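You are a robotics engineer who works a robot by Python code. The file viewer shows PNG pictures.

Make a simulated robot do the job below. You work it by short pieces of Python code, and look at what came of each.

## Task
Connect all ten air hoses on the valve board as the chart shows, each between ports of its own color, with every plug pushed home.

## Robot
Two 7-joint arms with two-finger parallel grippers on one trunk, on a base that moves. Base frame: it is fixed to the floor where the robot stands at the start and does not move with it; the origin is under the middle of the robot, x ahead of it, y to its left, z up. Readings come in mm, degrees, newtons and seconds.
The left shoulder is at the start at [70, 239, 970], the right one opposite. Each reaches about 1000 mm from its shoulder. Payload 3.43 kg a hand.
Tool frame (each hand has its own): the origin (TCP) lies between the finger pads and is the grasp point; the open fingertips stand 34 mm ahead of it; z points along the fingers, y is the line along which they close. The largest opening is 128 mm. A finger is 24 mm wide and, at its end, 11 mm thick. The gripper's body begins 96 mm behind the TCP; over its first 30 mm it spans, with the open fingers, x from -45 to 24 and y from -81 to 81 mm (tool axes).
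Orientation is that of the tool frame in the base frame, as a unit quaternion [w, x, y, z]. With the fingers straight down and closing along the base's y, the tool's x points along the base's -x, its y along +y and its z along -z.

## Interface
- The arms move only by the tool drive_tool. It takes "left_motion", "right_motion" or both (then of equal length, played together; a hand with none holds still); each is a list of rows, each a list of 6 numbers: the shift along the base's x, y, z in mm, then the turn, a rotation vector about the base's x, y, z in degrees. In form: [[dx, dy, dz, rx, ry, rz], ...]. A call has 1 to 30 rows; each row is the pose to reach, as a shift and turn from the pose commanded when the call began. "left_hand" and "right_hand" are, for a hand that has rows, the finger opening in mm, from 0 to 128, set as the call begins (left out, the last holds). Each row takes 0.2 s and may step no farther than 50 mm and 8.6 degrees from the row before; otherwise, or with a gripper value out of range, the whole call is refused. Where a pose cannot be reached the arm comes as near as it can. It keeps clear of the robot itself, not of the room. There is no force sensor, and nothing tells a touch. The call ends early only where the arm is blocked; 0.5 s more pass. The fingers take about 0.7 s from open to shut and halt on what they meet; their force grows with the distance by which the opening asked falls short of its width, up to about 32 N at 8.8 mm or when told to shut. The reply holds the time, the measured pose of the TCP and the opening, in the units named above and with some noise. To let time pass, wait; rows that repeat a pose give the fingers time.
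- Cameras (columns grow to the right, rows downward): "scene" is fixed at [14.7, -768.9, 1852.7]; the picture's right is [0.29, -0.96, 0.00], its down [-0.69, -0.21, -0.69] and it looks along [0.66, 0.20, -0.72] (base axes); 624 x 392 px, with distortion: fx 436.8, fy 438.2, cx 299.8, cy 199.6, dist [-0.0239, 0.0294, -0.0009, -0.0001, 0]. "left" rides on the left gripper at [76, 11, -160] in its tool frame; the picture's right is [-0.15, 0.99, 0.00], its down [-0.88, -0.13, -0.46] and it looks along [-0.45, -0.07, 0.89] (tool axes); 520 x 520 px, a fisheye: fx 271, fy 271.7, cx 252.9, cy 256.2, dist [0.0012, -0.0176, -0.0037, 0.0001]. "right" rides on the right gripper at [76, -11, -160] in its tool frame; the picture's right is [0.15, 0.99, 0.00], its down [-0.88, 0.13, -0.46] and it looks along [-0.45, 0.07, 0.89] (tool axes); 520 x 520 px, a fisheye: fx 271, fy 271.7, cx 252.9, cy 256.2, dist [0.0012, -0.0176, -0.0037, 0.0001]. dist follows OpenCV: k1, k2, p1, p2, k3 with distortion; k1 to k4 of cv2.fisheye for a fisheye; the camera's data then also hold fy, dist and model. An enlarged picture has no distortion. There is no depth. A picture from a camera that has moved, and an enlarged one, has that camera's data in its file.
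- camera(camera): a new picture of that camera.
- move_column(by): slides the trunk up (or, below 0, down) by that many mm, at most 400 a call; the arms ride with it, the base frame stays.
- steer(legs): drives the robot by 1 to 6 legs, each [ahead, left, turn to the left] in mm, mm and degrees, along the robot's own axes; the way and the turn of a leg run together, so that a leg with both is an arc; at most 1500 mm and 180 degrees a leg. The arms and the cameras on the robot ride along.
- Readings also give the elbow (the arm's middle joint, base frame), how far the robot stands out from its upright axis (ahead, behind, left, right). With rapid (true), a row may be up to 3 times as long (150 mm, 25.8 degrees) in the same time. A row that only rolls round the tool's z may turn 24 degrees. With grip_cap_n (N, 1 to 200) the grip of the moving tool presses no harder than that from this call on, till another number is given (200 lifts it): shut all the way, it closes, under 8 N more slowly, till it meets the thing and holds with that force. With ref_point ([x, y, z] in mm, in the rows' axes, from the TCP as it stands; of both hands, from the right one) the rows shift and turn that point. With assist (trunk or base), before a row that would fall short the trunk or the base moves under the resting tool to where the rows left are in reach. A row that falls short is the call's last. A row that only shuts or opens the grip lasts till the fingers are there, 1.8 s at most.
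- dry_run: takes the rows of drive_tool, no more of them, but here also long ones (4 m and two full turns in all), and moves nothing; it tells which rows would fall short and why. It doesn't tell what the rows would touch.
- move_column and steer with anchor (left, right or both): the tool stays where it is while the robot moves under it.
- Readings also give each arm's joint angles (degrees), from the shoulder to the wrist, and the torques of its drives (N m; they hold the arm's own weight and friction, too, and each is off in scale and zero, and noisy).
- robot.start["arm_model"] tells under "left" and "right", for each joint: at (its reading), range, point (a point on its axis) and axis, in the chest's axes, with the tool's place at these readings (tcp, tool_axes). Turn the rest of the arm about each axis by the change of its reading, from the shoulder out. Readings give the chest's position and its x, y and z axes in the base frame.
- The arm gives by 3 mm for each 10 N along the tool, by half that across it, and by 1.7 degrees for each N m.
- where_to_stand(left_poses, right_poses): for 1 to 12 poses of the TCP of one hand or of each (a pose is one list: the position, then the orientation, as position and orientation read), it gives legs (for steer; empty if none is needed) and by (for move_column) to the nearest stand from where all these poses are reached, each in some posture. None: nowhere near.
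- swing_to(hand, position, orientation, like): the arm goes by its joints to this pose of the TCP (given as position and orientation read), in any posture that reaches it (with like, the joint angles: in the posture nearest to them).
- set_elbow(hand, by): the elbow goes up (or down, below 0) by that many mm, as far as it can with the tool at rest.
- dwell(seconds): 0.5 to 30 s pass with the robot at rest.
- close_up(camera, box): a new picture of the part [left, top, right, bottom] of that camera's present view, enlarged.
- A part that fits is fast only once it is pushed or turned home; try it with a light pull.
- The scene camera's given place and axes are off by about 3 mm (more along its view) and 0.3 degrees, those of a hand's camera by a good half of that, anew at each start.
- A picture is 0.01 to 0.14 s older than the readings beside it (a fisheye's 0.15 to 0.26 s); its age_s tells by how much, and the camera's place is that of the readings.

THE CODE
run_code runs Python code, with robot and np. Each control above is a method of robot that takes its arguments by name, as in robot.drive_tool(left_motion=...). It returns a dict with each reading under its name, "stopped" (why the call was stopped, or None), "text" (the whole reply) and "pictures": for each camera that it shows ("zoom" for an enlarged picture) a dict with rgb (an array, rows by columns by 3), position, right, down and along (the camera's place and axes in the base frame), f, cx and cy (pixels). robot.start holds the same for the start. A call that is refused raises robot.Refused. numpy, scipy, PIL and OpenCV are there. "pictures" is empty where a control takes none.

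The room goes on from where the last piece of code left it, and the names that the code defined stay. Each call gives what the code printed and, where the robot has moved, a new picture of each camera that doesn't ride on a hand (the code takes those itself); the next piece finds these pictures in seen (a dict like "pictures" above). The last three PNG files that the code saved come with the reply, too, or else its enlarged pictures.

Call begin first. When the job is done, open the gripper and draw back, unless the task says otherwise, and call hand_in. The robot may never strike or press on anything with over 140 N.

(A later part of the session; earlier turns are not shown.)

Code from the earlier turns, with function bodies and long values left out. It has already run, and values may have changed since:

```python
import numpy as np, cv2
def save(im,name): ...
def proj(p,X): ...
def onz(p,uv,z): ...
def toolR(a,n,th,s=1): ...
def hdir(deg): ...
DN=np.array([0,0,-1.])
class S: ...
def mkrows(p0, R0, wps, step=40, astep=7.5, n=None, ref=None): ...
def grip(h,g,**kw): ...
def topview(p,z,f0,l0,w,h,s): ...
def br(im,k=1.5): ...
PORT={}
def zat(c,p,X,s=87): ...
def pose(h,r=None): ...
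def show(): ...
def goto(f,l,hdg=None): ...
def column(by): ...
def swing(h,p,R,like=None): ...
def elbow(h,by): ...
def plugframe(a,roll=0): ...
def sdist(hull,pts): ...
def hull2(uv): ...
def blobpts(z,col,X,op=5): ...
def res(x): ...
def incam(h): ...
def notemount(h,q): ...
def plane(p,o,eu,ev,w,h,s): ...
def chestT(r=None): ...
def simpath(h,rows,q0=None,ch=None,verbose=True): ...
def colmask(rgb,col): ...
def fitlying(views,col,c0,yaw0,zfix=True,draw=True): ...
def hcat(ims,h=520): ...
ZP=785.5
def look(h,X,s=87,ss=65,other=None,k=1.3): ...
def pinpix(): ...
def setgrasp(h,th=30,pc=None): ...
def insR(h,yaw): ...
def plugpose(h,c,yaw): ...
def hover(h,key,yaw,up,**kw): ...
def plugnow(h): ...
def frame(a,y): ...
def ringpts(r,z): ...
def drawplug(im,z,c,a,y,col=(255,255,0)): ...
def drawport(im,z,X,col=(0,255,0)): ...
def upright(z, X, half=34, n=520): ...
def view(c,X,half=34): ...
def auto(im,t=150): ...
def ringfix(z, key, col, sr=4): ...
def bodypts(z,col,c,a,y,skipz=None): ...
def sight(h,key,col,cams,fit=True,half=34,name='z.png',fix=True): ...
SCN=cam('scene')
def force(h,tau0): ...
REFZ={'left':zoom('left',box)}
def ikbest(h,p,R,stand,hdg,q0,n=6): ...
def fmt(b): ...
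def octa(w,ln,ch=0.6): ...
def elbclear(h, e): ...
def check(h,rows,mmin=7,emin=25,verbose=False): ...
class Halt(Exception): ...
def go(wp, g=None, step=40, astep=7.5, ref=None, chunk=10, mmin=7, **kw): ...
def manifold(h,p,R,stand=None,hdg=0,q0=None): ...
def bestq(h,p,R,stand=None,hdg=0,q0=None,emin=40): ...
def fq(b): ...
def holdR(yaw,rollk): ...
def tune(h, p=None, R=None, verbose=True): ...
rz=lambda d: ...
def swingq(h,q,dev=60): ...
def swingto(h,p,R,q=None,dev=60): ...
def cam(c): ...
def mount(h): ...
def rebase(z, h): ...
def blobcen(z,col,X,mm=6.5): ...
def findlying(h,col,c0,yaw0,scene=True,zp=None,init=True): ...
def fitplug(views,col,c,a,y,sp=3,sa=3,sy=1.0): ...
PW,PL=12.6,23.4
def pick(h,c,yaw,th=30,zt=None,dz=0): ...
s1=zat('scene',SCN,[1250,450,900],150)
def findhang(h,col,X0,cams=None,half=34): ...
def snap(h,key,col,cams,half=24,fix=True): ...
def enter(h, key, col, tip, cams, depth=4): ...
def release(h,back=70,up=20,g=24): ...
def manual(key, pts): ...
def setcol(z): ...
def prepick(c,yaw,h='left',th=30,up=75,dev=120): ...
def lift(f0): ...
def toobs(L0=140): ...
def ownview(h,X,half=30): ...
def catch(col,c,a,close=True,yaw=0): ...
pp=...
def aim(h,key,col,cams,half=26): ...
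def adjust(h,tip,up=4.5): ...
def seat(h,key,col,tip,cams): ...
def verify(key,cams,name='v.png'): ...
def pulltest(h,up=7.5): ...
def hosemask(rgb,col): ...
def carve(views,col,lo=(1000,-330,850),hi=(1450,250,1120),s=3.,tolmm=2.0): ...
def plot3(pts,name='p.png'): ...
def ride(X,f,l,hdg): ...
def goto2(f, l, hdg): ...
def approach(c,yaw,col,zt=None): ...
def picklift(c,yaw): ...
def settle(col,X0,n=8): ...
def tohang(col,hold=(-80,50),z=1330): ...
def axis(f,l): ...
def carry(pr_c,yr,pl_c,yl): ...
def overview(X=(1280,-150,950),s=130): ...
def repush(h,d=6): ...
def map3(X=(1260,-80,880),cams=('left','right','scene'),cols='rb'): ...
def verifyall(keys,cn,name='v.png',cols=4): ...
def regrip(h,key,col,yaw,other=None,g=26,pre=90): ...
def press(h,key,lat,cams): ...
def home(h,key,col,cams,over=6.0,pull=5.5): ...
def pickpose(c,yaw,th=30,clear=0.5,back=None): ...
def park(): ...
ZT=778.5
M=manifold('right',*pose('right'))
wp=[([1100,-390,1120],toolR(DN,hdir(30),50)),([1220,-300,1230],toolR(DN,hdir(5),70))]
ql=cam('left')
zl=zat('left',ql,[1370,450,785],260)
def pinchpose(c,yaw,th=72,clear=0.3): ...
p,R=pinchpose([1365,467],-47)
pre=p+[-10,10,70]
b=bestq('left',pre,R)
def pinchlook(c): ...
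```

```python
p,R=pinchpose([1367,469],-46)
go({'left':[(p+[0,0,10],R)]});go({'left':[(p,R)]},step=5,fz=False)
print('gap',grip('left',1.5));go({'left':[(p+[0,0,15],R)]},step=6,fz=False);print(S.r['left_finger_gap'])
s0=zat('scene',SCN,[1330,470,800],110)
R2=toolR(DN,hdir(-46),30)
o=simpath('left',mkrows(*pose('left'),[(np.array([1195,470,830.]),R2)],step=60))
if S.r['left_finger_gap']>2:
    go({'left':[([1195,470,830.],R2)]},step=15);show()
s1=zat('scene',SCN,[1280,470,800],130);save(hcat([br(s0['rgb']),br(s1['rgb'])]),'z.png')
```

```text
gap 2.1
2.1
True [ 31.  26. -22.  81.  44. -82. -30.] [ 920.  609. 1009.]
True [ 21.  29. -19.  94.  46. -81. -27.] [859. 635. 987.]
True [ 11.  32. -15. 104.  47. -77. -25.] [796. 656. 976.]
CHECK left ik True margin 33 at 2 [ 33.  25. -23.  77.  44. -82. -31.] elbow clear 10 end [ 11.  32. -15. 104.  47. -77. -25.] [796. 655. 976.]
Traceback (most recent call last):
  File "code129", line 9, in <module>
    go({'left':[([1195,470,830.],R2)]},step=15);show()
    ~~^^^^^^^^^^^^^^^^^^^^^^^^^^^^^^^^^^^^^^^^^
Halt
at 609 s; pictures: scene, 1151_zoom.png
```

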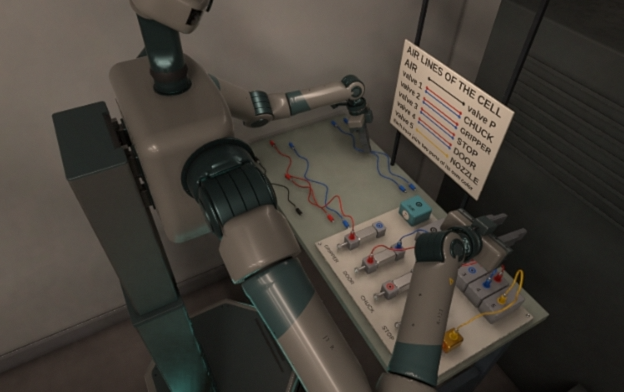

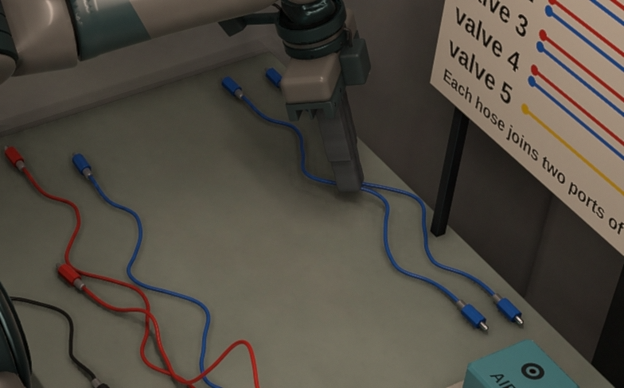

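```python
elbow('left',-22);show()
o=simpath('left',mkrows(*pose('left'),[(np.array([1195,470,830.]),R2)],step=60))
go({'left':[([1195,470,830.],R2)]},step=15);show()
s1=zat('scene',SCN,[1280,470,800],130);save(br(s1['rgb']),'z.png')
```

```text
left [1366.8  470.9  830.3] z [0.21, -0.22, -0.95] gap 2.1 q [ 38.  15. -13.  64.  32. -87. -41.] elb [ 978.  540. 1029.]
right [1221.7 -209.  1142.8] z [0.94, 0.08, -0.34] gap 39.7 q [  4.  62.  -4. 134.  24. -53.  46.] elb [ 740. -419. 1130.]
t 609.9 chest [ 627.7  194.  1331. ] hd -44.8
True [ 28.  18.  -9.  81.  35. -89. -38.] [916. 559. 984.]
True [ 18.  19.  -6.  94.  37. -89. -36.] [854. 574. 957.]
True [  9.  21.  -2. 104.  40. -87. -36.] [790. 584. 939.]
left [1193.   468.4  831. ] z [0.35, -0.36, -0.87] gap 2.0 q [  9.  21.  -2. 105.  40. -88. -35.] elb [788. 584. 940.]
right [1221.5 -208.9 1142.9] z [0.94, 0.08, -0.34] gap 39.7 q [  4.  62.  -5. 134.  24. -53.  46.] elb [ 739. -421. 1130.]
t 613.5 chest [ 625.2  193.3 1330.1] hd -44.8
at 614 s; pictures: scene, z.png
```

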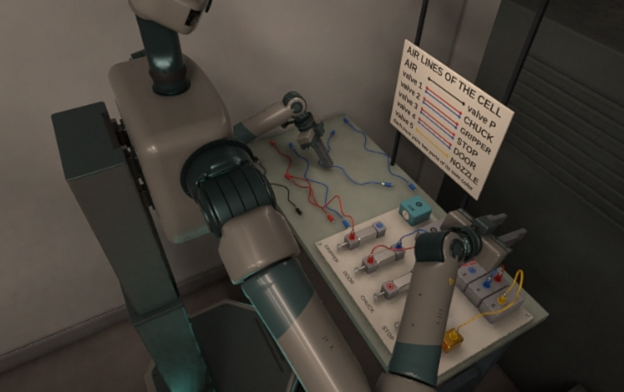

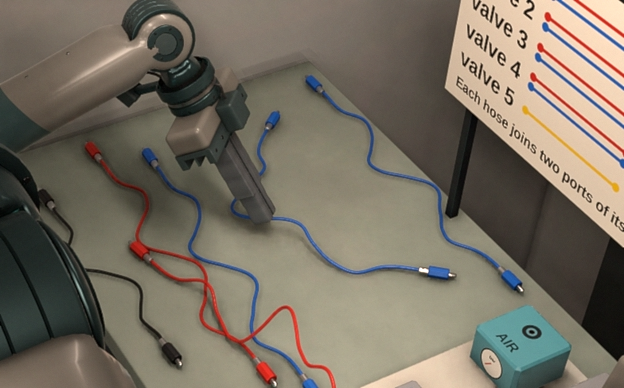

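```python
go({'left':[([1195,470,817.],R2)]},step=6);grip('left',20);go({'left':[([1215,450,900.],R2)]},step=25)
s1=zat('scene',SCN,[1330,320,785],64)
def scenelying(col,X0,yaw0):
    v=view('scene',np.array([X0[0],X0[1],ZP]),50);c=onz(v,blobcen(v,col,np.array([X0[0],X0[1],ZP])),ZP+0.5)[0];c[2]=ZP;best=None
    for dy in (-30,0,30):
        cc,a=c,hdir(yaw0+dy);y=np.cross(DN,a)
        for it in range(3): (cc,a,y),pts=fitplug([v],col,cc,a,y,sp=np.array([3,3,0.02]),sa=0.02,sy=10)
        H=hull2(proj(v,octa(PW,PL)@frame(a,y).T+cc));n=(np.abs(sdist(H,pts[0]))<3).sum()
        if best is None or n>best[0]: best=(n,cc,a,y)
    n,c,a,y=best;im=auto(v['rgb']);drawplug(im,v,c,a,y);save(im,'v.png');yaw=np.degrees(np.arctan2(a[1],a[0]));print(c,yaw);return c,yaw
c0=onz(zat('scene',SCN,[1280,470,800],130),[(438,273)],ZP)[0];print(c0)
c,yaw=scenelying('b',c0,-40)
p,R=pickpose(c,yaw);print(fq(bestq('left',p,R)))
```

```text
[1345.4  293.6  785.5]
[1345.7  295.1  785.5] -41.85869023257812
m=16 q=[  72.   29. -131.   80.  -57.  -26.  -32.] elb=[1052.  622. 1188.]
at 617 s; pictures: scene, v.png
```

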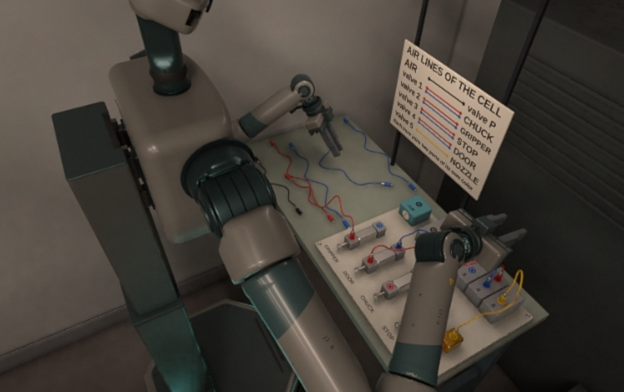

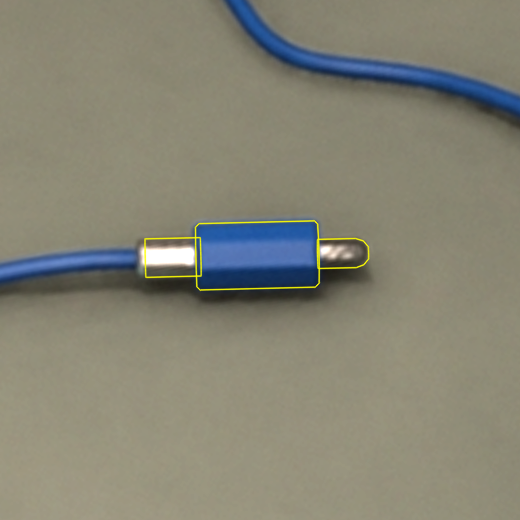

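```python
import inspect
import os
import dis,io
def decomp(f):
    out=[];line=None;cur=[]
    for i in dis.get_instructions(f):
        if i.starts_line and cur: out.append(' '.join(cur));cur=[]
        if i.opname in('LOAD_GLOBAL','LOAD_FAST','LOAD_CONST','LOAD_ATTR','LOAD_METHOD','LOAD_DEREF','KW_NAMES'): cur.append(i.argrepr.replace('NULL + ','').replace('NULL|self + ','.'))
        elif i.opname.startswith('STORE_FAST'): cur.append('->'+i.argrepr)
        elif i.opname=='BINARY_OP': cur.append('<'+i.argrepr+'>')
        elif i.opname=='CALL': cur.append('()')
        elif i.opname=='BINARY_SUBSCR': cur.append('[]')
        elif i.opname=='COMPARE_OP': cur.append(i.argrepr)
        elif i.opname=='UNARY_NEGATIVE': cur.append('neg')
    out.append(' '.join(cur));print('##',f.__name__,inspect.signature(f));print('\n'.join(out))
for n in ['approach','prepick','pick','picklift','lift','tohang','toobs','carry','holdR','park','goto2','swingto','pinchpose','toolR']: decomp(globals()[n])
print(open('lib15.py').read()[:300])
```

```text
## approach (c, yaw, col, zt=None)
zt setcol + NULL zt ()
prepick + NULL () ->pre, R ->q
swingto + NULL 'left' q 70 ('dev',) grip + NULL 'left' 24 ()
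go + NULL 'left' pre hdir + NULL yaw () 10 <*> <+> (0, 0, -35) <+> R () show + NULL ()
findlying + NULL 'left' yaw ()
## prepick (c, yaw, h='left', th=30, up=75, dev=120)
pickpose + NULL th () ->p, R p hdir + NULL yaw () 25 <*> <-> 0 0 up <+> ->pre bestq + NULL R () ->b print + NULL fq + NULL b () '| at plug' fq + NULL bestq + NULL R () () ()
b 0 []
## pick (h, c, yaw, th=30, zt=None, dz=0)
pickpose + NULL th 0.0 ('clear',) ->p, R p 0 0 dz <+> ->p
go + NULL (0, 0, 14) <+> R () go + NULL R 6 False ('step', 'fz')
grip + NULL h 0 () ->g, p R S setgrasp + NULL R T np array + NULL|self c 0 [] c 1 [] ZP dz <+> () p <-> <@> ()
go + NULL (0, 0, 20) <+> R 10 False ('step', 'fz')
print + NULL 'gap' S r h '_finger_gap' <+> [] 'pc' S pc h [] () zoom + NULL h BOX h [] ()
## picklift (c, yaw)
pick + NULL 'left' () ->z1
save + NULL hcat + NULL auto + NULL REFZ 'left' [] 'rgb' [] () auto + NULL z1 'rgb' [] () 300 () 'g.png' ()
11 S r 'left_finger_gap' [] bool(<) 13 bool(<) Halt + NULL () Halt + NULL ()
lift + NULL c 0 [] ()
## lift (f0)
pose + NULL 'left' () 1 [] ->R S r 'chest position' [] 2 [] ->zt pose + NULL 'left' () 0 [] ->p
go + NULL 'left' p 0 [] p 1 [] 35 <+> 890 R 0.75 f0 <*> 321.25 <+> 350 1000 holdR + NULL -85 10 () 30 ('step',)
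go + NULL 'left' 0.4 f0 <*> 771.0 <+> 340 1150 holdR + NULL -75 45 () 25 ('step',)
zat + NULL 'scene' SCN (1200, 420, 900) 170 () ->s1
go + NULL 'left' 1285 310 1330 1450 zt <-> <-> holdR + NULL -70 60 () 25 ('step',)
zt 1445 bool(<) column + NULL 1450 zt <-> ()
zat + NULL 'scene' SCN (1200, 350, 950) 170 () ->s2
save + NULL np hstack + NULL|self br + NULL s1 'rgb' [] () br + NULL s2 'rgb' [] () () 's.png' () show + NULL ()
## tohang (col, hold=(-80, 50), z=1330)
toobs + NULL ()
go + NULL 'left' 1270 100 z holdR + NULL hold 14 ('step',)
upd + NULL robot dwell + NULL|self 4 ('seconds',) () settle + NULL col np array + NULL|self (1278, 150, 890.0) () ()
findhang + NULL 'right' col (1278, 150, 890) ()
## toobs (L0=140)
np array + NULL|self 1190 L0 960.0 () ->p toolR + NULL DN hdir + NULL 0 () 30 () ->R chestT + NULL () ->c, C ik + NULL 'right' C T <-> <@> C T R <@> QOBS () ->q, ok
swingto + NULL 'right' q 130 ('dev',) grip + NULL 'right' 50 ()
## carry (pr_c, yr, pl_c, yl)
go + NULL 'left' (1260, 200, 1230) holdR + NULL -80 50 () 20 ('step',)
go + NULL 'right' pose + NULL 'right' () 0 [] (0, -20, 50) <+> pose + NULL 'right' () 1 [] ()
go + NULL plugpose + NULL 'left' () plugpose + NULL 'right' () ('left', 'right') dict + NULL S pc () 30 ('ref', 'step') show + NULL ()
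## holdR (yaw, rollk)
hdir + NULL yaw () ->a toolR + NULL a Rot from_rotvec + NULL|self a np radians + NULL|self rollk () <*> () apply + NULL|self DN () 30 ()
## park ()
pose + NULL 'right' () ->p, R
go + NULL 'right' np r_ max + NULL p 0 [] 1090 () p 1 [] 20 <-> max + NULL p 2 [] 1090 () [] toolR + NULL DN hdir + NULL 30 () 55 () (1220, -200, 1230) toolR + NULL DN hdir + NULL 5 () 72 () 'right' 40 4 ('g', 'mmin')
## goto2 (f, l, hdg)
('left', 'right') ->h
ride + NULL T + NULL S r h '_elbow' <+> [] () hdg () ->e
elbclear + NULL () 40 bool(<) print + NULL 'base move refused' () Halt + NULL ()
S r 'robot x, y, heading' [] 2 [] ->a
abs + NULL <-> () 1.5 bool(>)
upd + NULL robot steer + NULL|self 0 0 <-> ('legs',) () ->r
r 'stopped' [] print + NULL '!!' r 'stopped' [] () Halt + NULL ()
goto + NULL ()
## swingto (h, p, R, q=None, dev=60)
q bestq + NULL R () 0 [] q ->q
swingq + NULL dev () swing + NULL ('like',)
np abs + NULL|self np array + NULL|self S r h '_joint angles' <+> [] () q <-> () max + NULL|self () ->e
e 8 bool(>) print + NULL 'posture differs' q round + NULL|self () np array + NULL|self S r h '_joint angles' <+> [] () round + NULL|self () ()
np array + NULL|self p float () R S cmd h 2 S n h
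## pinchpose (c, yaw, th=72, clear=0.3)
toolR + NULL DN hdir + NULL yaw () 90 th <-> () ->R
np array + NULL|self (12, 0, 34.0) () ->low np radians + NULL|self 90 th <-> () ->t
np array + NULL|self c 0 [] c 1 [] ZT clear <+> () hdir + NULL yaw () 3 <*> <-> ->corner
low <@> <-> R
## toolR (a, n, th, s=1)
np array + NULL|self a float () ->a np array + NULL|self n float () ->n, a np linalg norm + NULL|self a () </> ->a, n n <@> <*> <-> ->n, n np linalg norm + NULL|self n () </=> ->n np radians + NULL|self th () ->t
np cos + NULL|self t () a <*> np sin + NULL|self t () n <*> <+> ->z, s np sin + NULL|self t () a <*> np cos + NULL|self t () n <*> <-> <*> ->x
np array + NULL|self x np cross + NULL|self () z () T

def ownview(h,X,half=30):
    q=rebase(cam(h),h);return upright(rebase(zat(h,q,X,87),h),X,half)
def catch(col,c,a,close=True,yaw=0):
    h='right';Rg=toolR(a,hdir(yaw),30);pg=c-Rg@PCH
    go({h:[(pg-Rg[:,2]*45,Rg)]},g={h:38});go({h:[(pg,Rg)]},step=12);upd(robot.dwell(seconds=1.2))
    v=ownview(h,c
at 617 s; pictures: none, as the robot has not moved
```

```python
show()
q=cam('scene');save(cv2.resize(br(q['rgb'],1.2),None,fx=2,fy=2,interpolation=cv2.INTER_CUBIC),'a.png')
z=zat('scene',SCN,np.array([1220,460,790.]),170);save(br(z['rgb'],1.3),'b.png')
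ql=cam('left');save(cv2.resize(br(ql['rgb'],1.3),None,fx=1.6,fy=1.6,interpolation=cv2.INTER_CUBIC),'c.png')
```

```text
left [1212.1  448.8  898.5] z [0.35, -0.35, -0.87] gap 20.1 q [ 15.  20.  -4. 110.  41. -96. -29.] elb [833. 580. 952.]
right [1221.8 -209.  1142.6] z [0.94, 0.08, -0.34] gap 39.7 q [  4.  62.  -5. 134.  24. -53.  46.] elb [ 739. -424. 1127.]
t 616.6 chest [ 625.5  193.2 1330.8] hd -44.8
at 617 s; pictures: a.png, b.png, c.png
```

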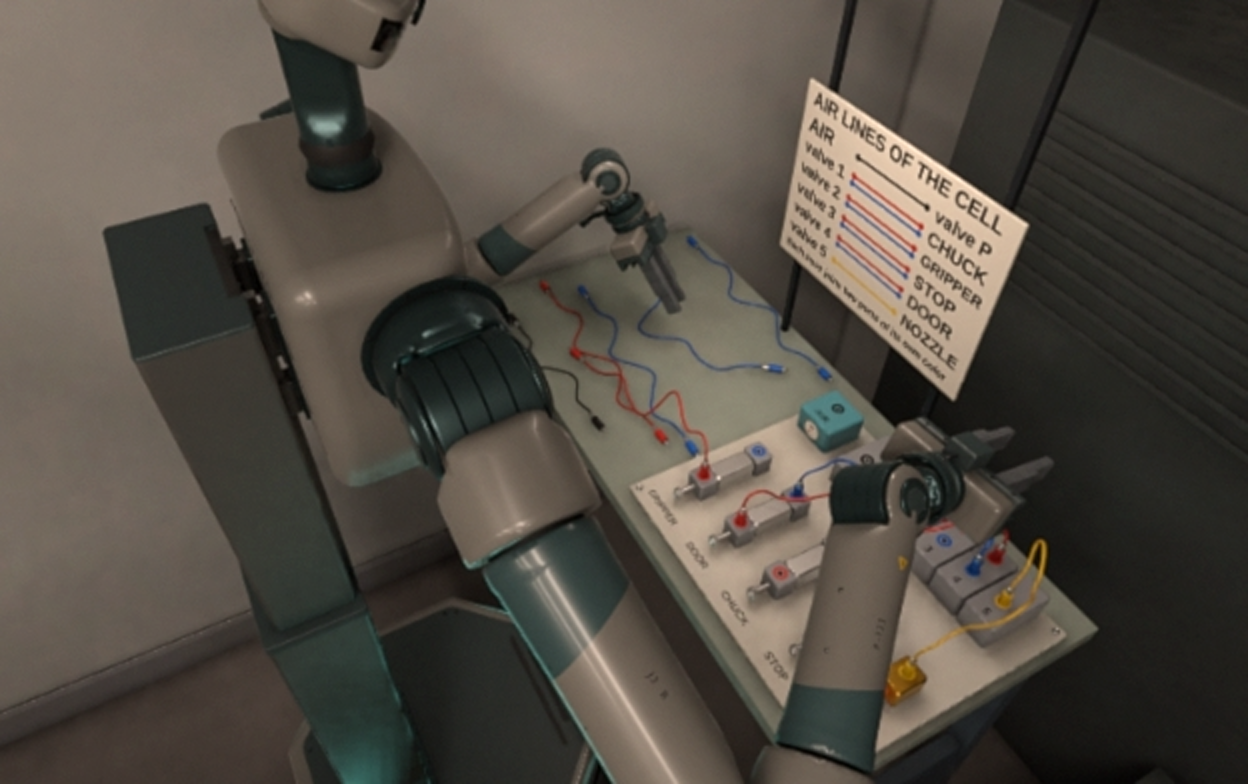

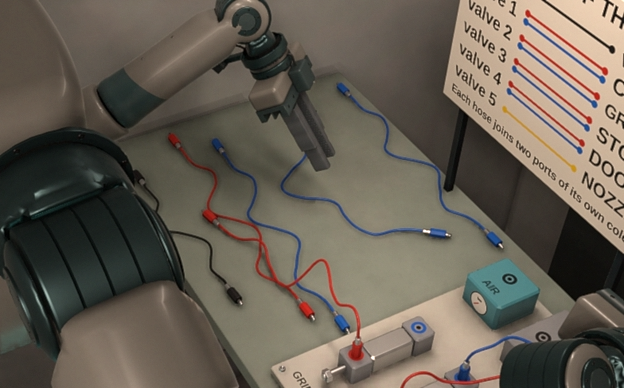

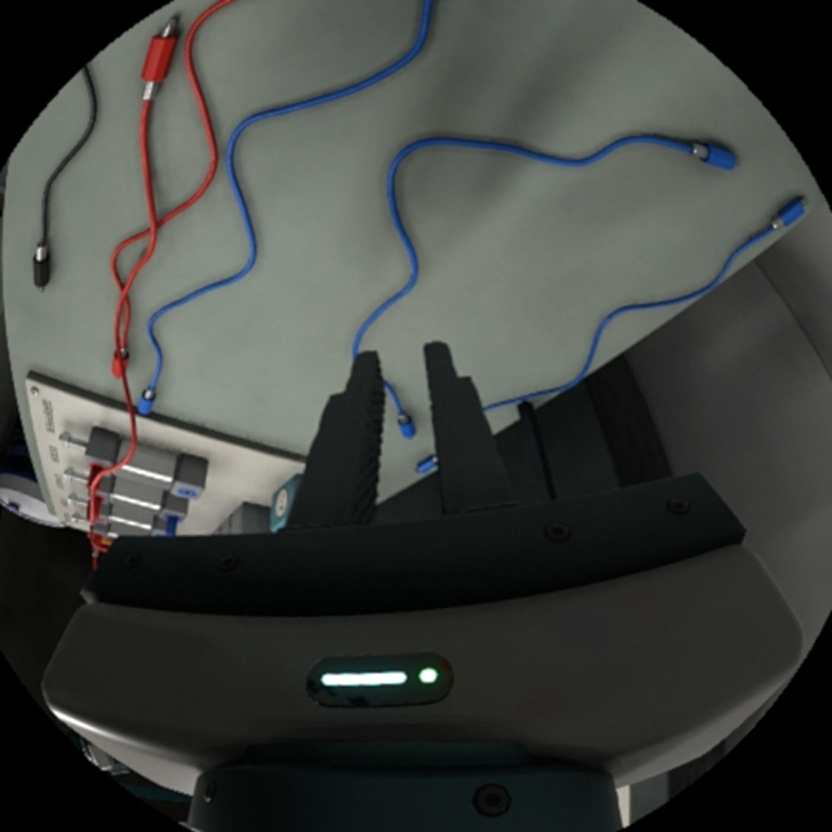

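```python
print([ (j['range']) for j in robot.start['arm_model']['left']['joints']] if 'joints' in robot.start['arm_model']['left'] else robot.start['arm_model']['left'])
print(c,yaw)
q0=[38,10,-9,56,50,-89,130]
for yw in (-42,-55,-65,-90):
    p,R=pickpose(c,yw)
    for stand,hd in (((625,193,1330),0),((625,193,1250),0),((660,193,1300),0),((625,193,1300),15)):
        print(yw,stand,hd,fq(bestq('left',p,R,stand,hd,q0)))
for th in (72,60,50):
    p,R=pinchpose(c,yaw,th);print('pinch',th,p.round(),R[:,2].round(2),R[:,0].round(2),fq(bestq('left',p,R)))
    p,R=pinchpose([1240,300],-90,th);print('   place',fq(bestq('left',p,R)))
```

```text
{'at': [124.96, 5.11, -76.25, 69.9, -60.13, 115.11, -104.07], 'range': [[-66.0, 170.0], [-23.0, 147.0], [-147.0, 147.0], [2.0, 144.0], [-164.0, 164.0], [-115.0, 115.0], [-172.0, 172.0]], 'point': [[67.2, 165.2, 0.2], [67.2, 241.3, 0.1], [171.9, 252.9, 73.7], [414.0, 248.4, 253.6], [463.2, 167.6, 314.5], [513.1, -33.2, 412.4], [513.4, -33.4, 357.4]], 'axis': [[0.0, -1.0, 0.0019], [-0.5754, 0.0016, 0.8179], [-0.8146, -0.0902, -0.5729], [0.5762, -0.2382, -0.7818], [-0.2181, 0.8771, -0.428], [0.97, 0.2431, 0.0039], [-0.0048, 0.0029, 1.0]], 'slides': [False, False, False, False, False, False, False], 'tcp': [514.2, -33.9, 176.4], 'tool_axes': [[-1.0, 0.0, -0.0048], [0.0, 1.0, -0.0029], [0.0048, -0.0029, -1.0]], 'ax': array([[ 0. , -1. ,  0. ],
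       [-0.6,  0. ,  0.8],
       [-0.8, -0.1, -0.6],
       [ 0.6, -0.2, -0.8],
       [-0.2,  0.9, -0.4],
       [ 1. ,  0.2,  0. ],
       [-0. ,  0. ,  1. ]]), 'pt': array([[ 67.2, 165.2,   0.2],
       [ 67.2, 241.3,   0.1],
       [171.9, 252.9,  73.7],
       [414. , 248.4, 253.6],
       [463.2, 167.6, 314.5],
       [513.1, -33.2, 412.4],
       [513.4, -33.4, 357.4]]), 'R0': array([[-1.,  0.,  0.],
       [-0.,  1., -0.],
       [-0., -0., -1.]]), 'rg': array([[ -66.,  170.],
       [ -23.,  147.],
       [-147.,  147.],
       [   2.,  144.],
       [-164.,  164.],
       [-115.,  115.],
       [-172.,  172.]])}
[1345.7  295.1  785.5] -41.85869023257812
-42 (625, 193, 1330) 0 m=26 q=[ 15.   3.  -1.  80.  48. -53. 125.] elb=[836. 454. 926.]
-42 (625, 193, 1250) 0 none
-42 (660, 193, 1300) 0 m=26 q=[ 10.   3.  -2.  92.  45. -57. 131.] elb=[838. 458. 886.]
-42 (625, 193, 1300) 15 m=25 q=[ 27.   2. -27.  71.  53. -46. 133.] elb=[840. 501. 931.]
-55 (625, 193, 1330) 0 m=28 q=[ 21.   5.  -1.  71.  59. -63. 111.] elb=[876. 474. 944.]
-55 (625, 193, 1250) 0 none
-55 (660, 193, 1300) 0 none
-55 (625, 193, 1300) 15 m=25 q=[ 33.   2. -27.  60.  69. -55. 113.] elb=[878. 513. 958.]
-65 (625, 193, 1330) 0 m=32 q=[ 27.   9.  -5.  62.  68. -68. 101.] elb=[913. 498. 967.]
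-65 (625, 193, 1250) 0 none
-65 (660, 193, 1300) 0 m=52 q=[ 29.  29. -39.  76.  91. -46. 116.] elb=[936. 624. 976.]
-65 (625, 193, 1300) 15 m=25 q=[ 40.   2. -30.  47.  80. -61. 100.] elb=[917. 521. 993.]
-90 (625, 193, 1330) 0 none
-90 (625, 193, 1250) 0 m=28 q=[ 45.  13. -15.  43.  80. -87.  87.] elb=[1012.  520.  976.]
-90 (660, 193, 1300) 0 m=25 q=[ 38.  10.  -5.  47.  71. -90.  84.] elb=[1014.  503.  988.]
-90 (625, 193, 1300) 15 none
pinch 72 [1344.  296.  815.] [ 0.2 -0.2 -0.9] [-0.7  0.6 -0.3] m=26 q=[ 36.   3. -21.  69.  21. -85. -23.] elb=[ 969.  444. 1001.]
   place m=25 q=[ 35.  18. -40.  82.  50. -90. -54.] elb=[ 952.  549. 1008.]
pinch 60 [1339.  302.  814.] [ 0.4 -0.3 -0.9] [-0.7  0.6 -0.5] m=27 q=[ 29.   4. -16.  77.  25. -77. -27.] elb=[925. 458. 970.]
   place m=27 q=[ 30.  17. -27.  80.  55. -88. -65.] elb=[924. 543. 985.]
pinch 50 [1334.  306.  813.] [ 0.5 -0.4 -0.8] [-0.6  0.5 -0.6] m=34 q=[ 25.  11. -20.  81.  35. -64. -26.] elb=[899. 503. 960.]
   place m=26 q=[ 27.  14. -16.  76.  58. -89. -75.] elb=[908. 526. 970.]
at 617 s; pictures: none, as the robot has not moved
```

```python
decomp(swingq)
p,R=pose('left')
go({'left':[([1200,440,1000],R)]})
yaw=-44
pp,Rp=pickpose(c,yaw);p1=pp-hdir(yaw)*70+[0,0,170]
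b=bestq('left',p1,Rp,q0=[15,3,-1,80,48,-53,125]);print(p1,fq(b))
swingto('left',p1,Rp,b[0],dev=120);show()
```

```text
## swingq (h, q, dev=60)
chestT + NULL () ->c, C np array + NULL|self S r h '_joint angles' <+> [] () ->q0 fk + NULL () ->p, R ->_, C fk + NULL () 0 [] <@> c <+> ->pa, C p <@> c <+> ->pb
0 ->dv 1000000000.0 ->ec 1000000000.0 ->zm
np linspace + NULL|self 0 1 15 () ->s
fk + NULL 1 s <-> <*> <*> <+> () ->t, _ ->P ->_, C t <@> c <+> ->t, pb pa <-> ->u np clip + NULL|self <-> u <@> max + NULL u u <@> 1e-06 () </> 0 1 () ->k max + NULL dv np linalg norm + NULL|self <-> k u <*> <-> () () ->dv min + NULL ec elbclear + NULL P 3 [] <@> c <+> () () ->ec min + NULL 2 [] () ->zm
bool(>) ec 30 bool(<) print + NULL 'swing refused by me: dev' dv 'elbow' ec 'zmin' zm () Halt + NULL ()
R <@>
CHECK left ik True margin 5 at 2 [  23.   21.   -3.  119.   45. -110.  -20.] elbow clear 63 end [  23.   21.   -3.  119.   45. -110.  -20.] [879. 585. 974.]
Traceback (most recent call last):
  File "code140", line 3, in <module>
    go({'left':[([1200,440,1000],R)]})
    ~~^^^^^^^^^^^^^^^^^^^^^^^^^^^^^^^^
Halt
at 617 s; pictures: none, as the robot has not moved
```

```python
go({'left':[([1220,430,980],toolR(DN,hdir(-46),55))]})
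yaw=-44
pp,Rp=pickpose(c,yaw);p1=pp-hdir(yaw)*50+[0,0,150]
b=bestq('left',p1,Rp,q0=[15,3,-1,80,48,-53,125]);print(p1,fq(b))
swingto('left',p1,Rp,b[0],dev=120);show()
grip('left',24)
go({'left':[(pp-hdir(yaw)*15+[0,0,40],Rp)]});show()
c,yaw=findlying('left','b',c,-42)
```

```text
[1290.6  348.3  956.4] m=26 q=[ 16.   3.   6. 105.  44. -78. 138.] elb=[841. 456. 928.]
left [1290.8  347.8  957.1] z [0.62, -0.61, -0.5] gap 20.1 q [ 16.   2.   7. 106.  44. -79. 137.] elb [841. 452. 928.]
right [1221.8 -209.2 1142.5] z [0.94, 0.08, -0.34] gap 39.7 q [  4.  62.  -5. 134.  24. -53.  46.] elb [ 740. -420. 1131.]
t 622.5 chest [ 626.4  191.8 1331.4] hd -44.8
left [1313.3  325.3  845.8] z [0.62, -0.61, -0.5] gap 24.0 q [ 14.  -0.   6.  88.  46. -64. 124.] elb [834. 436. 926.]
right [1221.7 -208.7 1143. ] z [0.94, 0.08, -0.34] gap 39.7 q [  4.  62.  -5. 134.  24. -53.  46.] elb [ 739. -421. 1129.]
t 624.1 chest [ 626.4  191.8 1330.9] hd -44.8
plug [1346.   293.5  785.5] -40.9
at 624 s; pictures: scene, z.png
```

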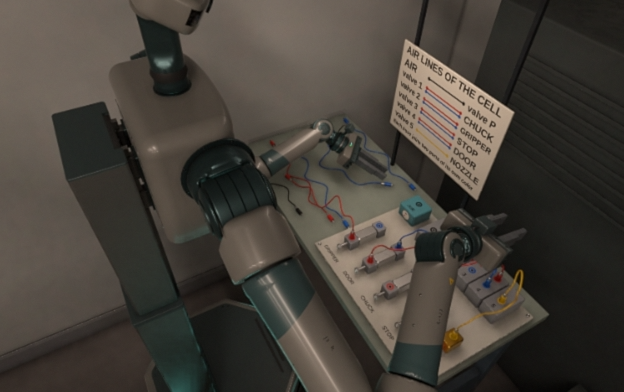

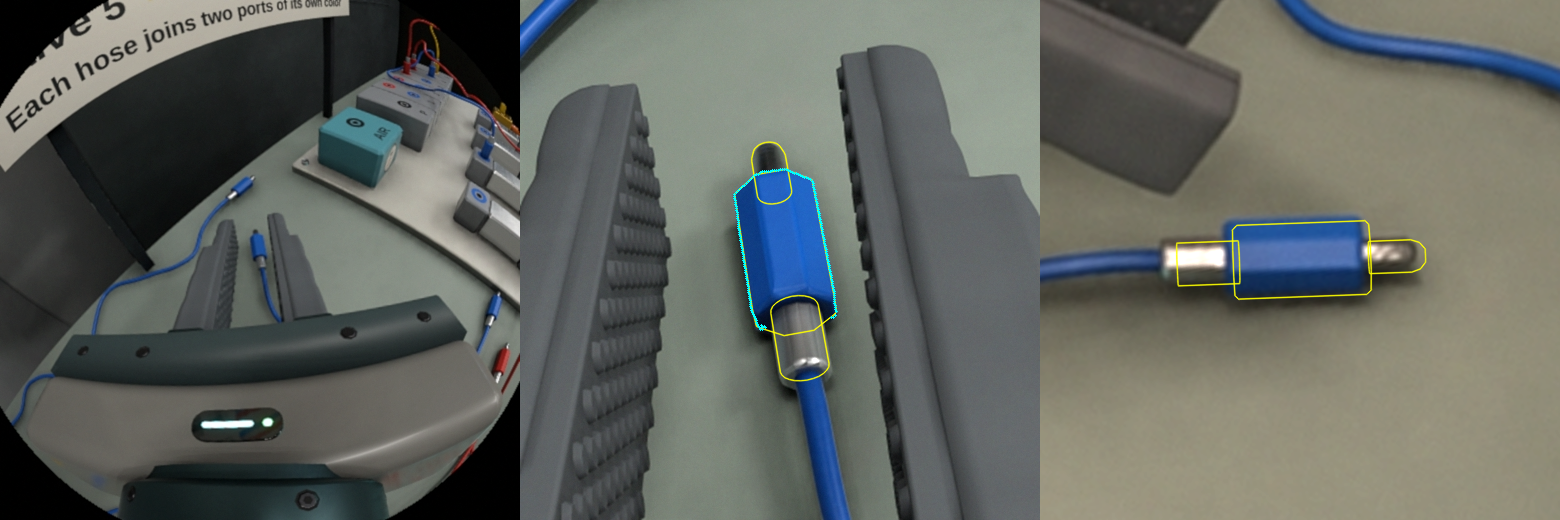

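```python
z1=pick('left',c,yaw)
save(hcat([auto(REFZ['left']['rgb']),auto(z1['rgb'])],400),'g.png');show()
```

```text
gap 12.1 pc [-4.3 -0.  33.3]
left [1326.2  309.6  825.3] z [0.65, -0.57, -0.5] gap 12.1 q [ 15.  -3.   6.  85.  42. -59. 123.] elb [834. 411. 926.]
right [1221.7 -208.7 1143. ] z [0.94, 0.08, -0.34] gap 39.7 q [  4.  62.  -5. 134.  24. -54.  46.] elb [ 739. -421. 1129.]
t 627.7 chest [ 626.7  191.7 1330.9] hd -44.8
at 628 s; pictures: scene, g.png
```

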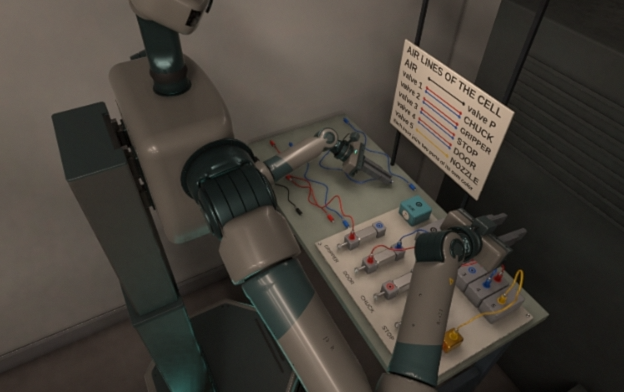

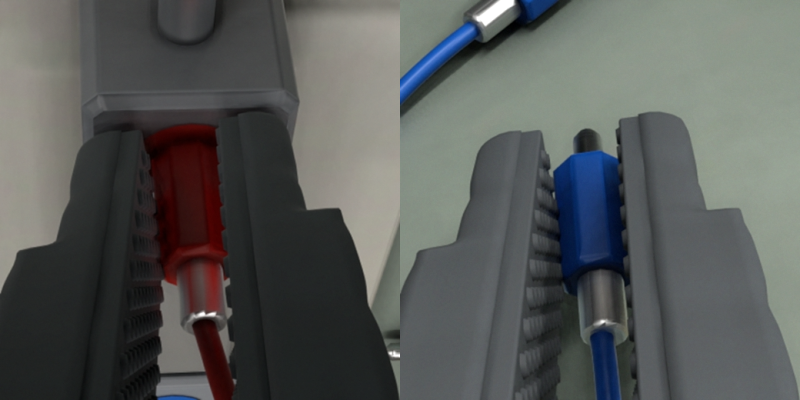

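```python
def lift2(w1=(1295,345,890),y1=-50,w2=(1275,375,1000),y2=-68):
    zt=S.r['chest position'][2]
    go({'left':[(w1,holdR(y1,0)),(w2,holdR(y2,10))]},step=30)
    go({'left':[((1285,350,1150),holdR(-72,45))]},step=25)
    s1=zat('scene',SCN,(1200,420,900),170)
    go({'left':[((1285,310,1330-(1450-zt)),holdR(-70,60))]},step=25)
    if zt<1445: column(1450-zt)
    s2=zat('scene',SCN,(1200,350,950),170)
    save(np.hstack([br(s1['rgb']),br(s2['rgb'])]),'s.png');show()
lift2()
```

```text
left [1289.5  308.7 1326.8] z [0.7, -0.67, -0.25] gap 12.1 q [ 31.  11.  -3. 123.  49. -78. 105.] elb [ 939.  514. 1107.]
right [1222.8 -208.5 1262.2] z [0.93, 0.08, -0.35] gap 39.7 q [  4.  62.  -5. 134.  24. -54.  46.] elb [ 744. -418. 1246.]
t 635.5 chest [ 627.7  193.5 1446.8] hd -44.8
at 636 s; pictures: scene, s.png
```

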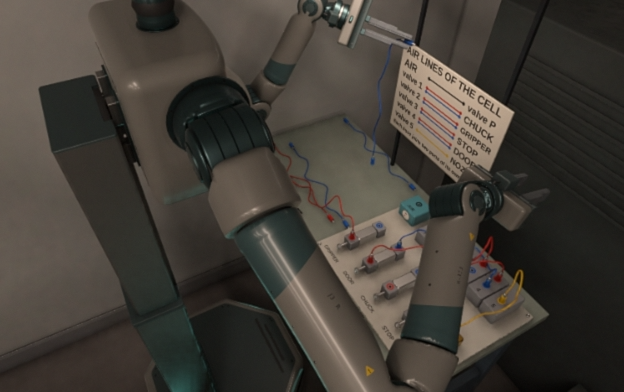

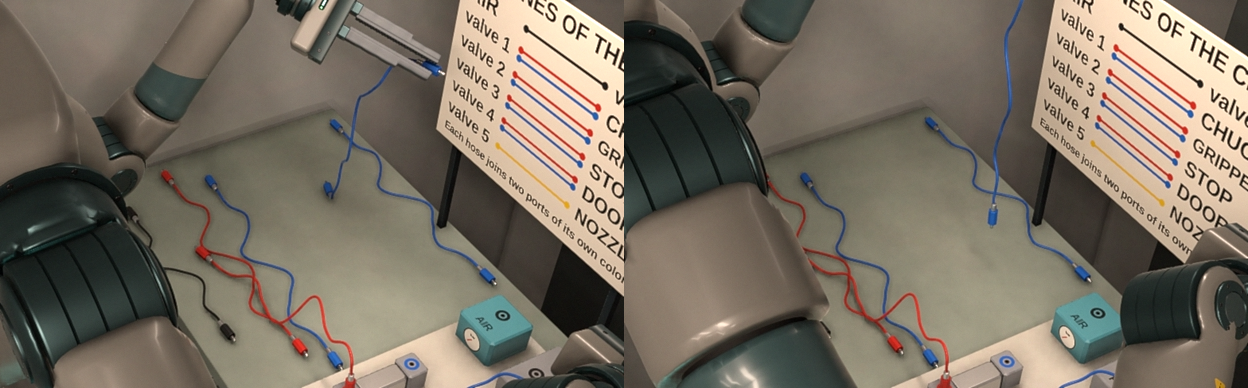

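```python
c,a=tohang('b');show()
```

```text
[[242.3, 251.1], [242.3, 251.1], [242.4, 251.3]]
tri [1275.3  145.6  889.3] [0.35, 0.35]
[1275.5  145.7  892.8] [  2.5   1.  -57.2]
left [1267.8   99.  1328. ] z [0.53, -0.79, -0.32] gap 12.1 q [ 37.  -6. -19. 115.  38. -82. 114.] elb [ 970.  378. 1128.]
right [1188.9  139.7  959.7] z [0.5, 0.0, -0.87] gap 49.9 q [ 36.  21. -68. 109.  13. -91.  69.] elb [ 947. -178. 1124.]
t 655.7 chest [ 628.1  194.5 1450.9] hd -44.8
at 656 s; pictures: scene, z.png
```

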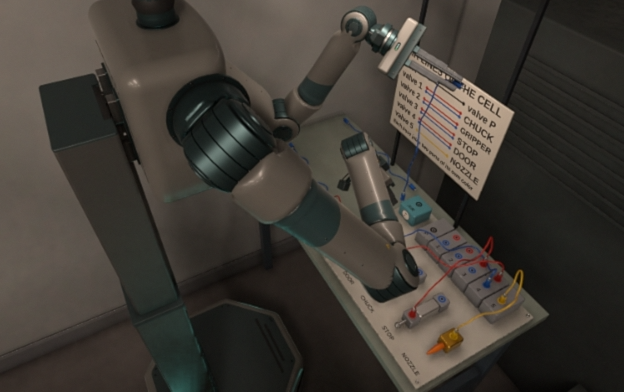

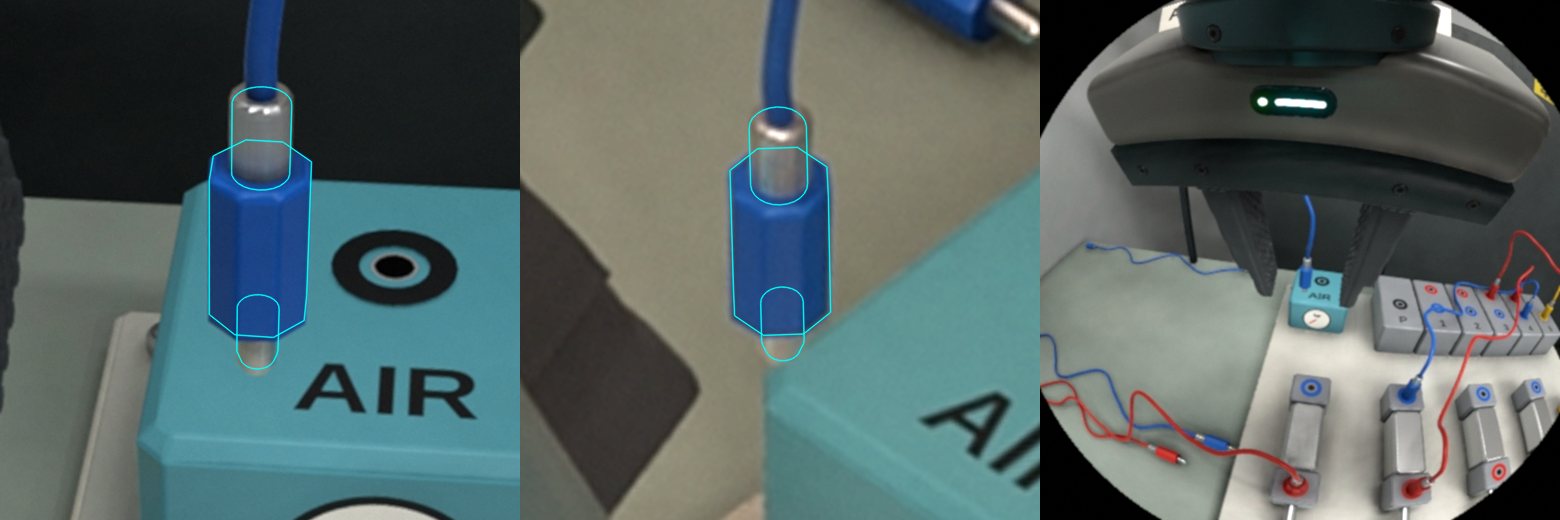

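```python
catch('b',c+[0,0,-1.0],axis(3.2,2.0));show()
```

```text
shift [1.6 2.1 0. ]
gap 12.0
left [1267.9   99.1 1328. ] z [0.53, -0.79, -0.32] gap 12.1 q [ 37.  -6. -19. 115.  38. -82. 114.] elb [ 970.  378. 1128.]
right [1256.5  146.1  917.9] z [0.55, 0.03, -0.84] gap 12.0 q [ 37.  18. -67.  94.  11. -77.  67.] elb [ 954. -151. 1128.]
t 660.7 chest [ 628.1  194.  1449.3] hd -44.8
at 661 s; pictures: scene, z.png
```

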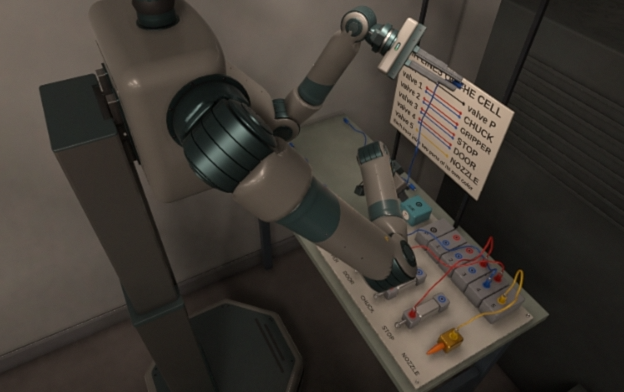

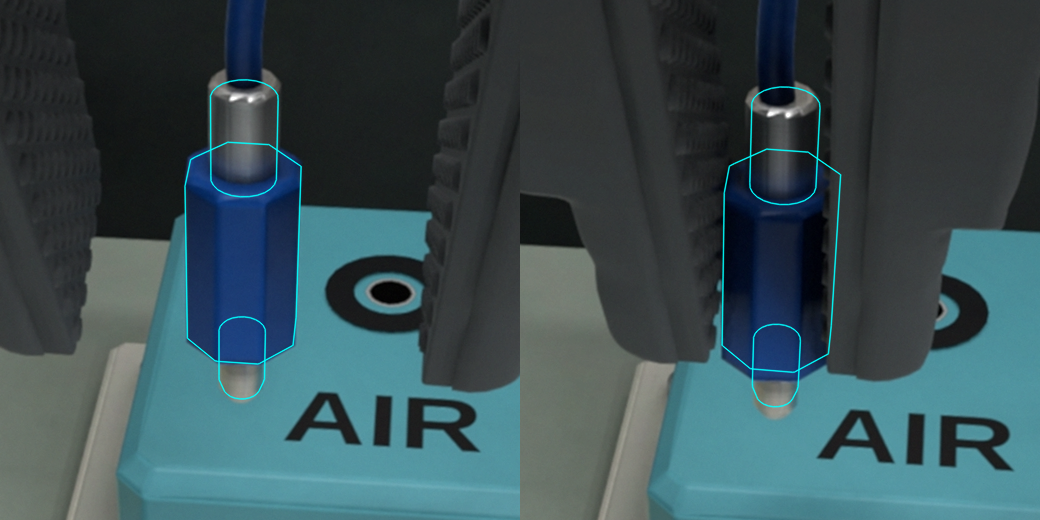

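```python
carry([1275,-20,1030],0,[1220,220,1080],-60)
goto2(622,100,-45.5);setcol(1420);show()
decomp(map3);decomp(overview);decomp(aim);decomp(manual);decomp(adjust);decomp(seat)
overview((1280,-120,900),110)
```

```text
left [1209.2  238.2 1107.5] z [0.25, -0.44, -0.87] gap 12.1 q [ 44.  27. -50. 113.  54. -86.   3.] elb [ 980.  606. 1182.]
right [1254.8  -20.6 1057.1] z [0.51, 0.0, -0.86] gap 12.0 q [ 44.  40. -58. 114.  32. -86.  59.] elb [ 943. -298. 1213.]
t 668.9 chest [ 628.7  194.5 1450.4] hd -44.8
left [1207.   138.5 1077.1] z [0.25, -0.43, -0.87] gap 12.1 q [ 44.  27. -50. 113.  54. -86.   3.] elb [ 983.  507. 1155.]
right [1253.3 -118.4 1025.6] z [0.5, 0.0, -0.86] gap 12.0 q [ 43.  40. -58. 114.  32. -86.  59.] elb [ 942. -397. 1180.]
t 672.2 chest [ 626.1   96.7 1421.2] hd -45.1
## map3 (X=(1260, -80, 880), cams=('left', 'right', 'scene'), cols='rb')
np array + NULL|self X float () ->X ->vs
cams ->c
vs append + NULL|self c 'scene' bool(==) zat + NULL 'scene' SCN X 120 () zat + NULL c cam + NULL c () X 270 () ()
cols ->col, col carve + NULL (1040, -300, 848) (1440, 200, 1080) 2.5 1.8 ('lo', 'hi', 's', 'tolmm') ->pts ->col
np full + NULL|self (840, 1040, 3) 255 np uint8 () ->im
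PORT items + NULL|self () ->k, p
int + NULL 2 220 p 1 [] <-> <*> () int + NULL 2 1450 p 0 [] <-> <*> () ->c cv2 circle + NULL|self 21 (120, 120, 120) 1 () cv2 putText + NULL|self c 0 [] 22 <+> c 1 [] 4 <+> 0 0.5 (0, 0, 0) 1 ()
pts items + NULL|self () ->col, g
g np argsort + NULL|self g None None 2 [] () [] ->p
np clip + NULL|self p 2 [] 850 <-> 150 </> 0 1 () ->t tuple + NULL <code object <genexpr> at 0x7f4006fd3a30, file "code111", line 14> cv2 applyColorMap + NULL|self np uint8 + NULL|self 255 t <*> () cv2 COLORMAP_JET () (0, 0) [] None None -1 [] () () ->cc
int + NULL 2 220 p 1 [] <-> <*> () int + NULL 2 1450 p 0 [] <-> <*> () ->c cv2 circle + NULL|self 3 cc -1 ()
range + NULL 850 1001 25 () ->z
z 850 <-> 150 </> ->t cv2 circle + NULL|self im 990 400 2 z 850 <-> <*> <-> 6 tuple + NULL <code object <genexpr> at 0x7f4006fd3e30, file "code111", line 17> cv2 applyColorMap + NULL|self np uint8 + NULL|self 255 t <*> () cv2 COLORMAP_JET () (0, 0) [] None None -1 [] () () -1 () cv2 putText + NULL|self im str + NULL z () 1000 404 2 z 850 <-> <*> <-> 0 0.4 (0, 0, 0) 1 ()
save + NULL im 'p.png' () save + NULL hcat + NULL zip + NULL () ->v, c br + NULL c 'scene' bool(!=) v 'rgb' [] None None -1 None None -1 [] v 'rgb' [] 1.3 () ->c ->v () 's.png' () pts
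->col
->c ->v
## overview (X=(1280, -150, 950), s=130)
zat + NULL 'scene' SCN () ->sz cam + NULL 'right' () ->qr cam + NULL 'left' () ->ql save + NULL hcat + NULL br + NULL sz 'rgb' [] () br + NULL ql 'rgb' [] None None -1 None None -1 [] 1.3 () br + NULL qr 'rgb' [] None None -1 None None -1 [] 1.3 () () 's.png' ()
## aim (h, key, col, cams, half=26)
plugnow + NULL h () ->c, a ->y PORT key [] ->X S ->ims
cams ->cn
view + NULL (0, 0, 17) <+> half () ->z ringfix + NULL col () ->z2, sc ->off
S vs append + NULL|self z () auto + NULL z 'rgb' [] 140 () ->im proj + NULL sc 0.2 bool(>) z2 z X () 0 [] ->u print + NULL cn 'ring' round + NULL sc 2 () 'hole px' u round + NULL|self () ()
sc 0.2 bool(>) cv2 drawMarker + NULL|self im int + NULL round + NULL u 0 [] () () int + NULL round + NULL u 1 [] () () (0, 255, 0) cv2 MARKER_CROSS 8 1 ()
range + NULL 0 520 10 () ->yy cv2 line + NULL|self im 0 yy yy 50 <%> 0 bool(==) 12 5 yy (255, 255, 255) 1 ()
sc 0.2 bool(>)
(-2.8, 2.8) ->dx
z 'f' [] np linalg norm + NULL|self 'position' [] <-> () </> ->k int + NULL round + NULL u 0 [] dx k <*> <+> () () ->x cv2 line + NULL|self im x int + NULL u 1 [] () 25 <-> x int + NULL u 1 [] () 15 <-> (0, 255, 0) 1 ()
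ims append + NULL|self im ()
print + NULL 'cmd tip' c 22 a <*> <+> X <-> () save + NULL hcat + NULL ims () 'z.png' ()
## manual (key, pts)
->obs PORT key [] ->X
zip + NULL S vs pts () ->v, pt
pt
pt ->px, py ->hx, hy px 520 <%=> ->px, hx 520 <%=> ->hx np linalg norm + NULL|self 'position' [] <-> () ->d, v 'f' [] d </> ->k
dict + NULL v () ->v2, X ray + NULL hy () 0 [] d <*> <-> v2 'position' obs append + NULL|self py 2.7 k <*> <-> ()
tri + NULL obs () ->P, e P (0, 0, 2.7) <-> X <-> ->tip print + NULL 'tip' () tip
## adjust (h, tip, up=4.5)
pose + NULL h () ->p, R go + NULL tip 0 [] neg tip 1 [] neg tip 2 [] up <-> neg <+> R 3 False ('step', 'fz')
## seat (h, key, col, tip, cams)
enter + NULL cams 4.0 ('depth',) os replace + NULL|self 'z.png' 'e.png' ()
force + NULL h S tau0 () ->f
f 2 [] -11 bool(<) print + NULL 'high force, stop' ()
S z3 1.5 <-=> home + NULL ()
at 672 s; pictures: scene, s.png
```

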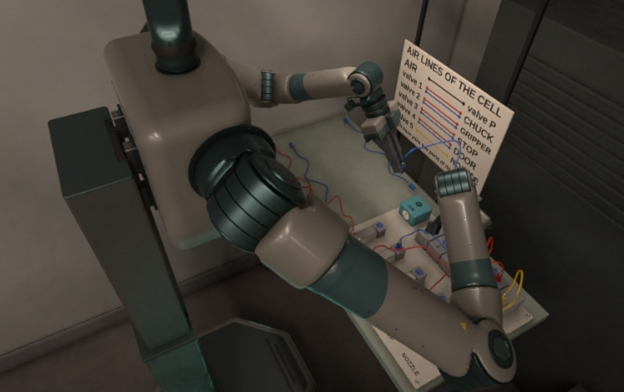

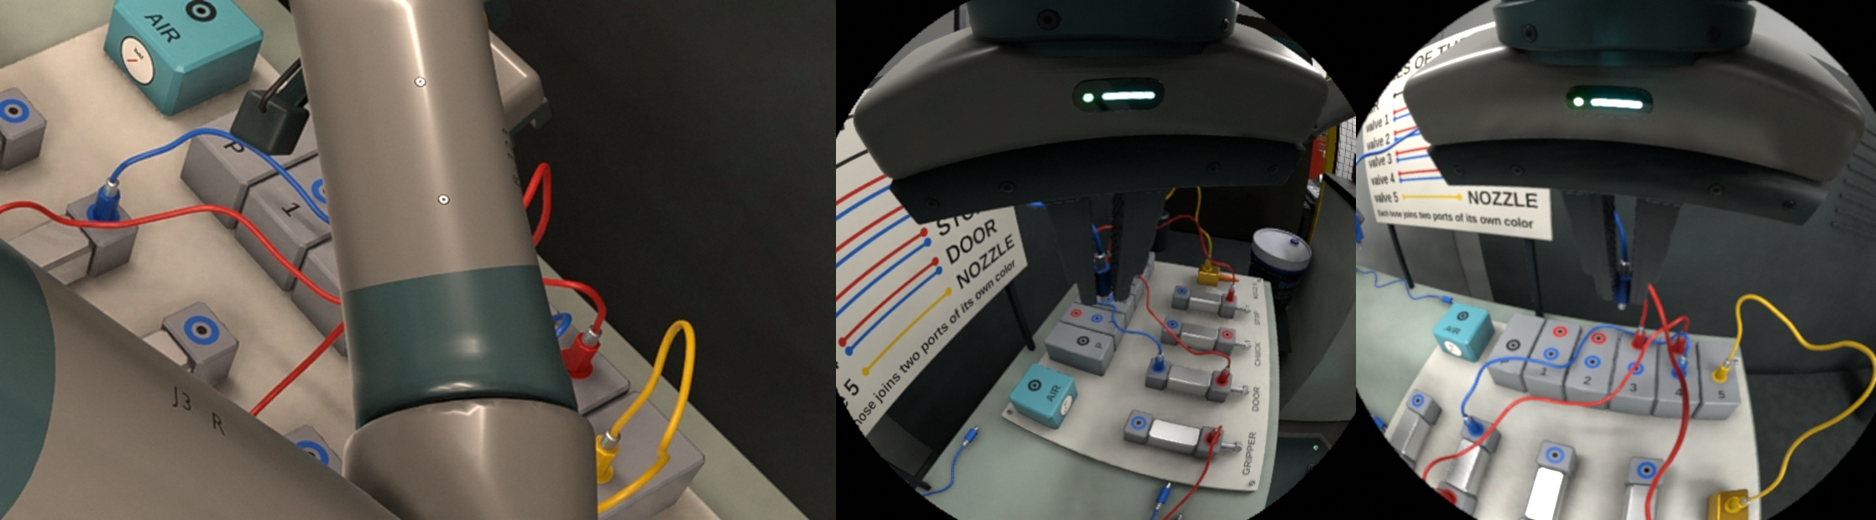

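```python
X=PORT['3b']+[0,0,20]
qr=cam('right');zr=zat('right',qr,X,150)
ql=cam('left');zl=zat('left',ql,X,110)
save(hcat([br(zr['rgb'][::-1,::-1],1.2),br(zl['rgb'][::-1,::-1],1.6)],700),'z.png')
S.v1=[zat('right',qr,X,270),zl]
```

```text
at 672 s; pictures: z.png
```

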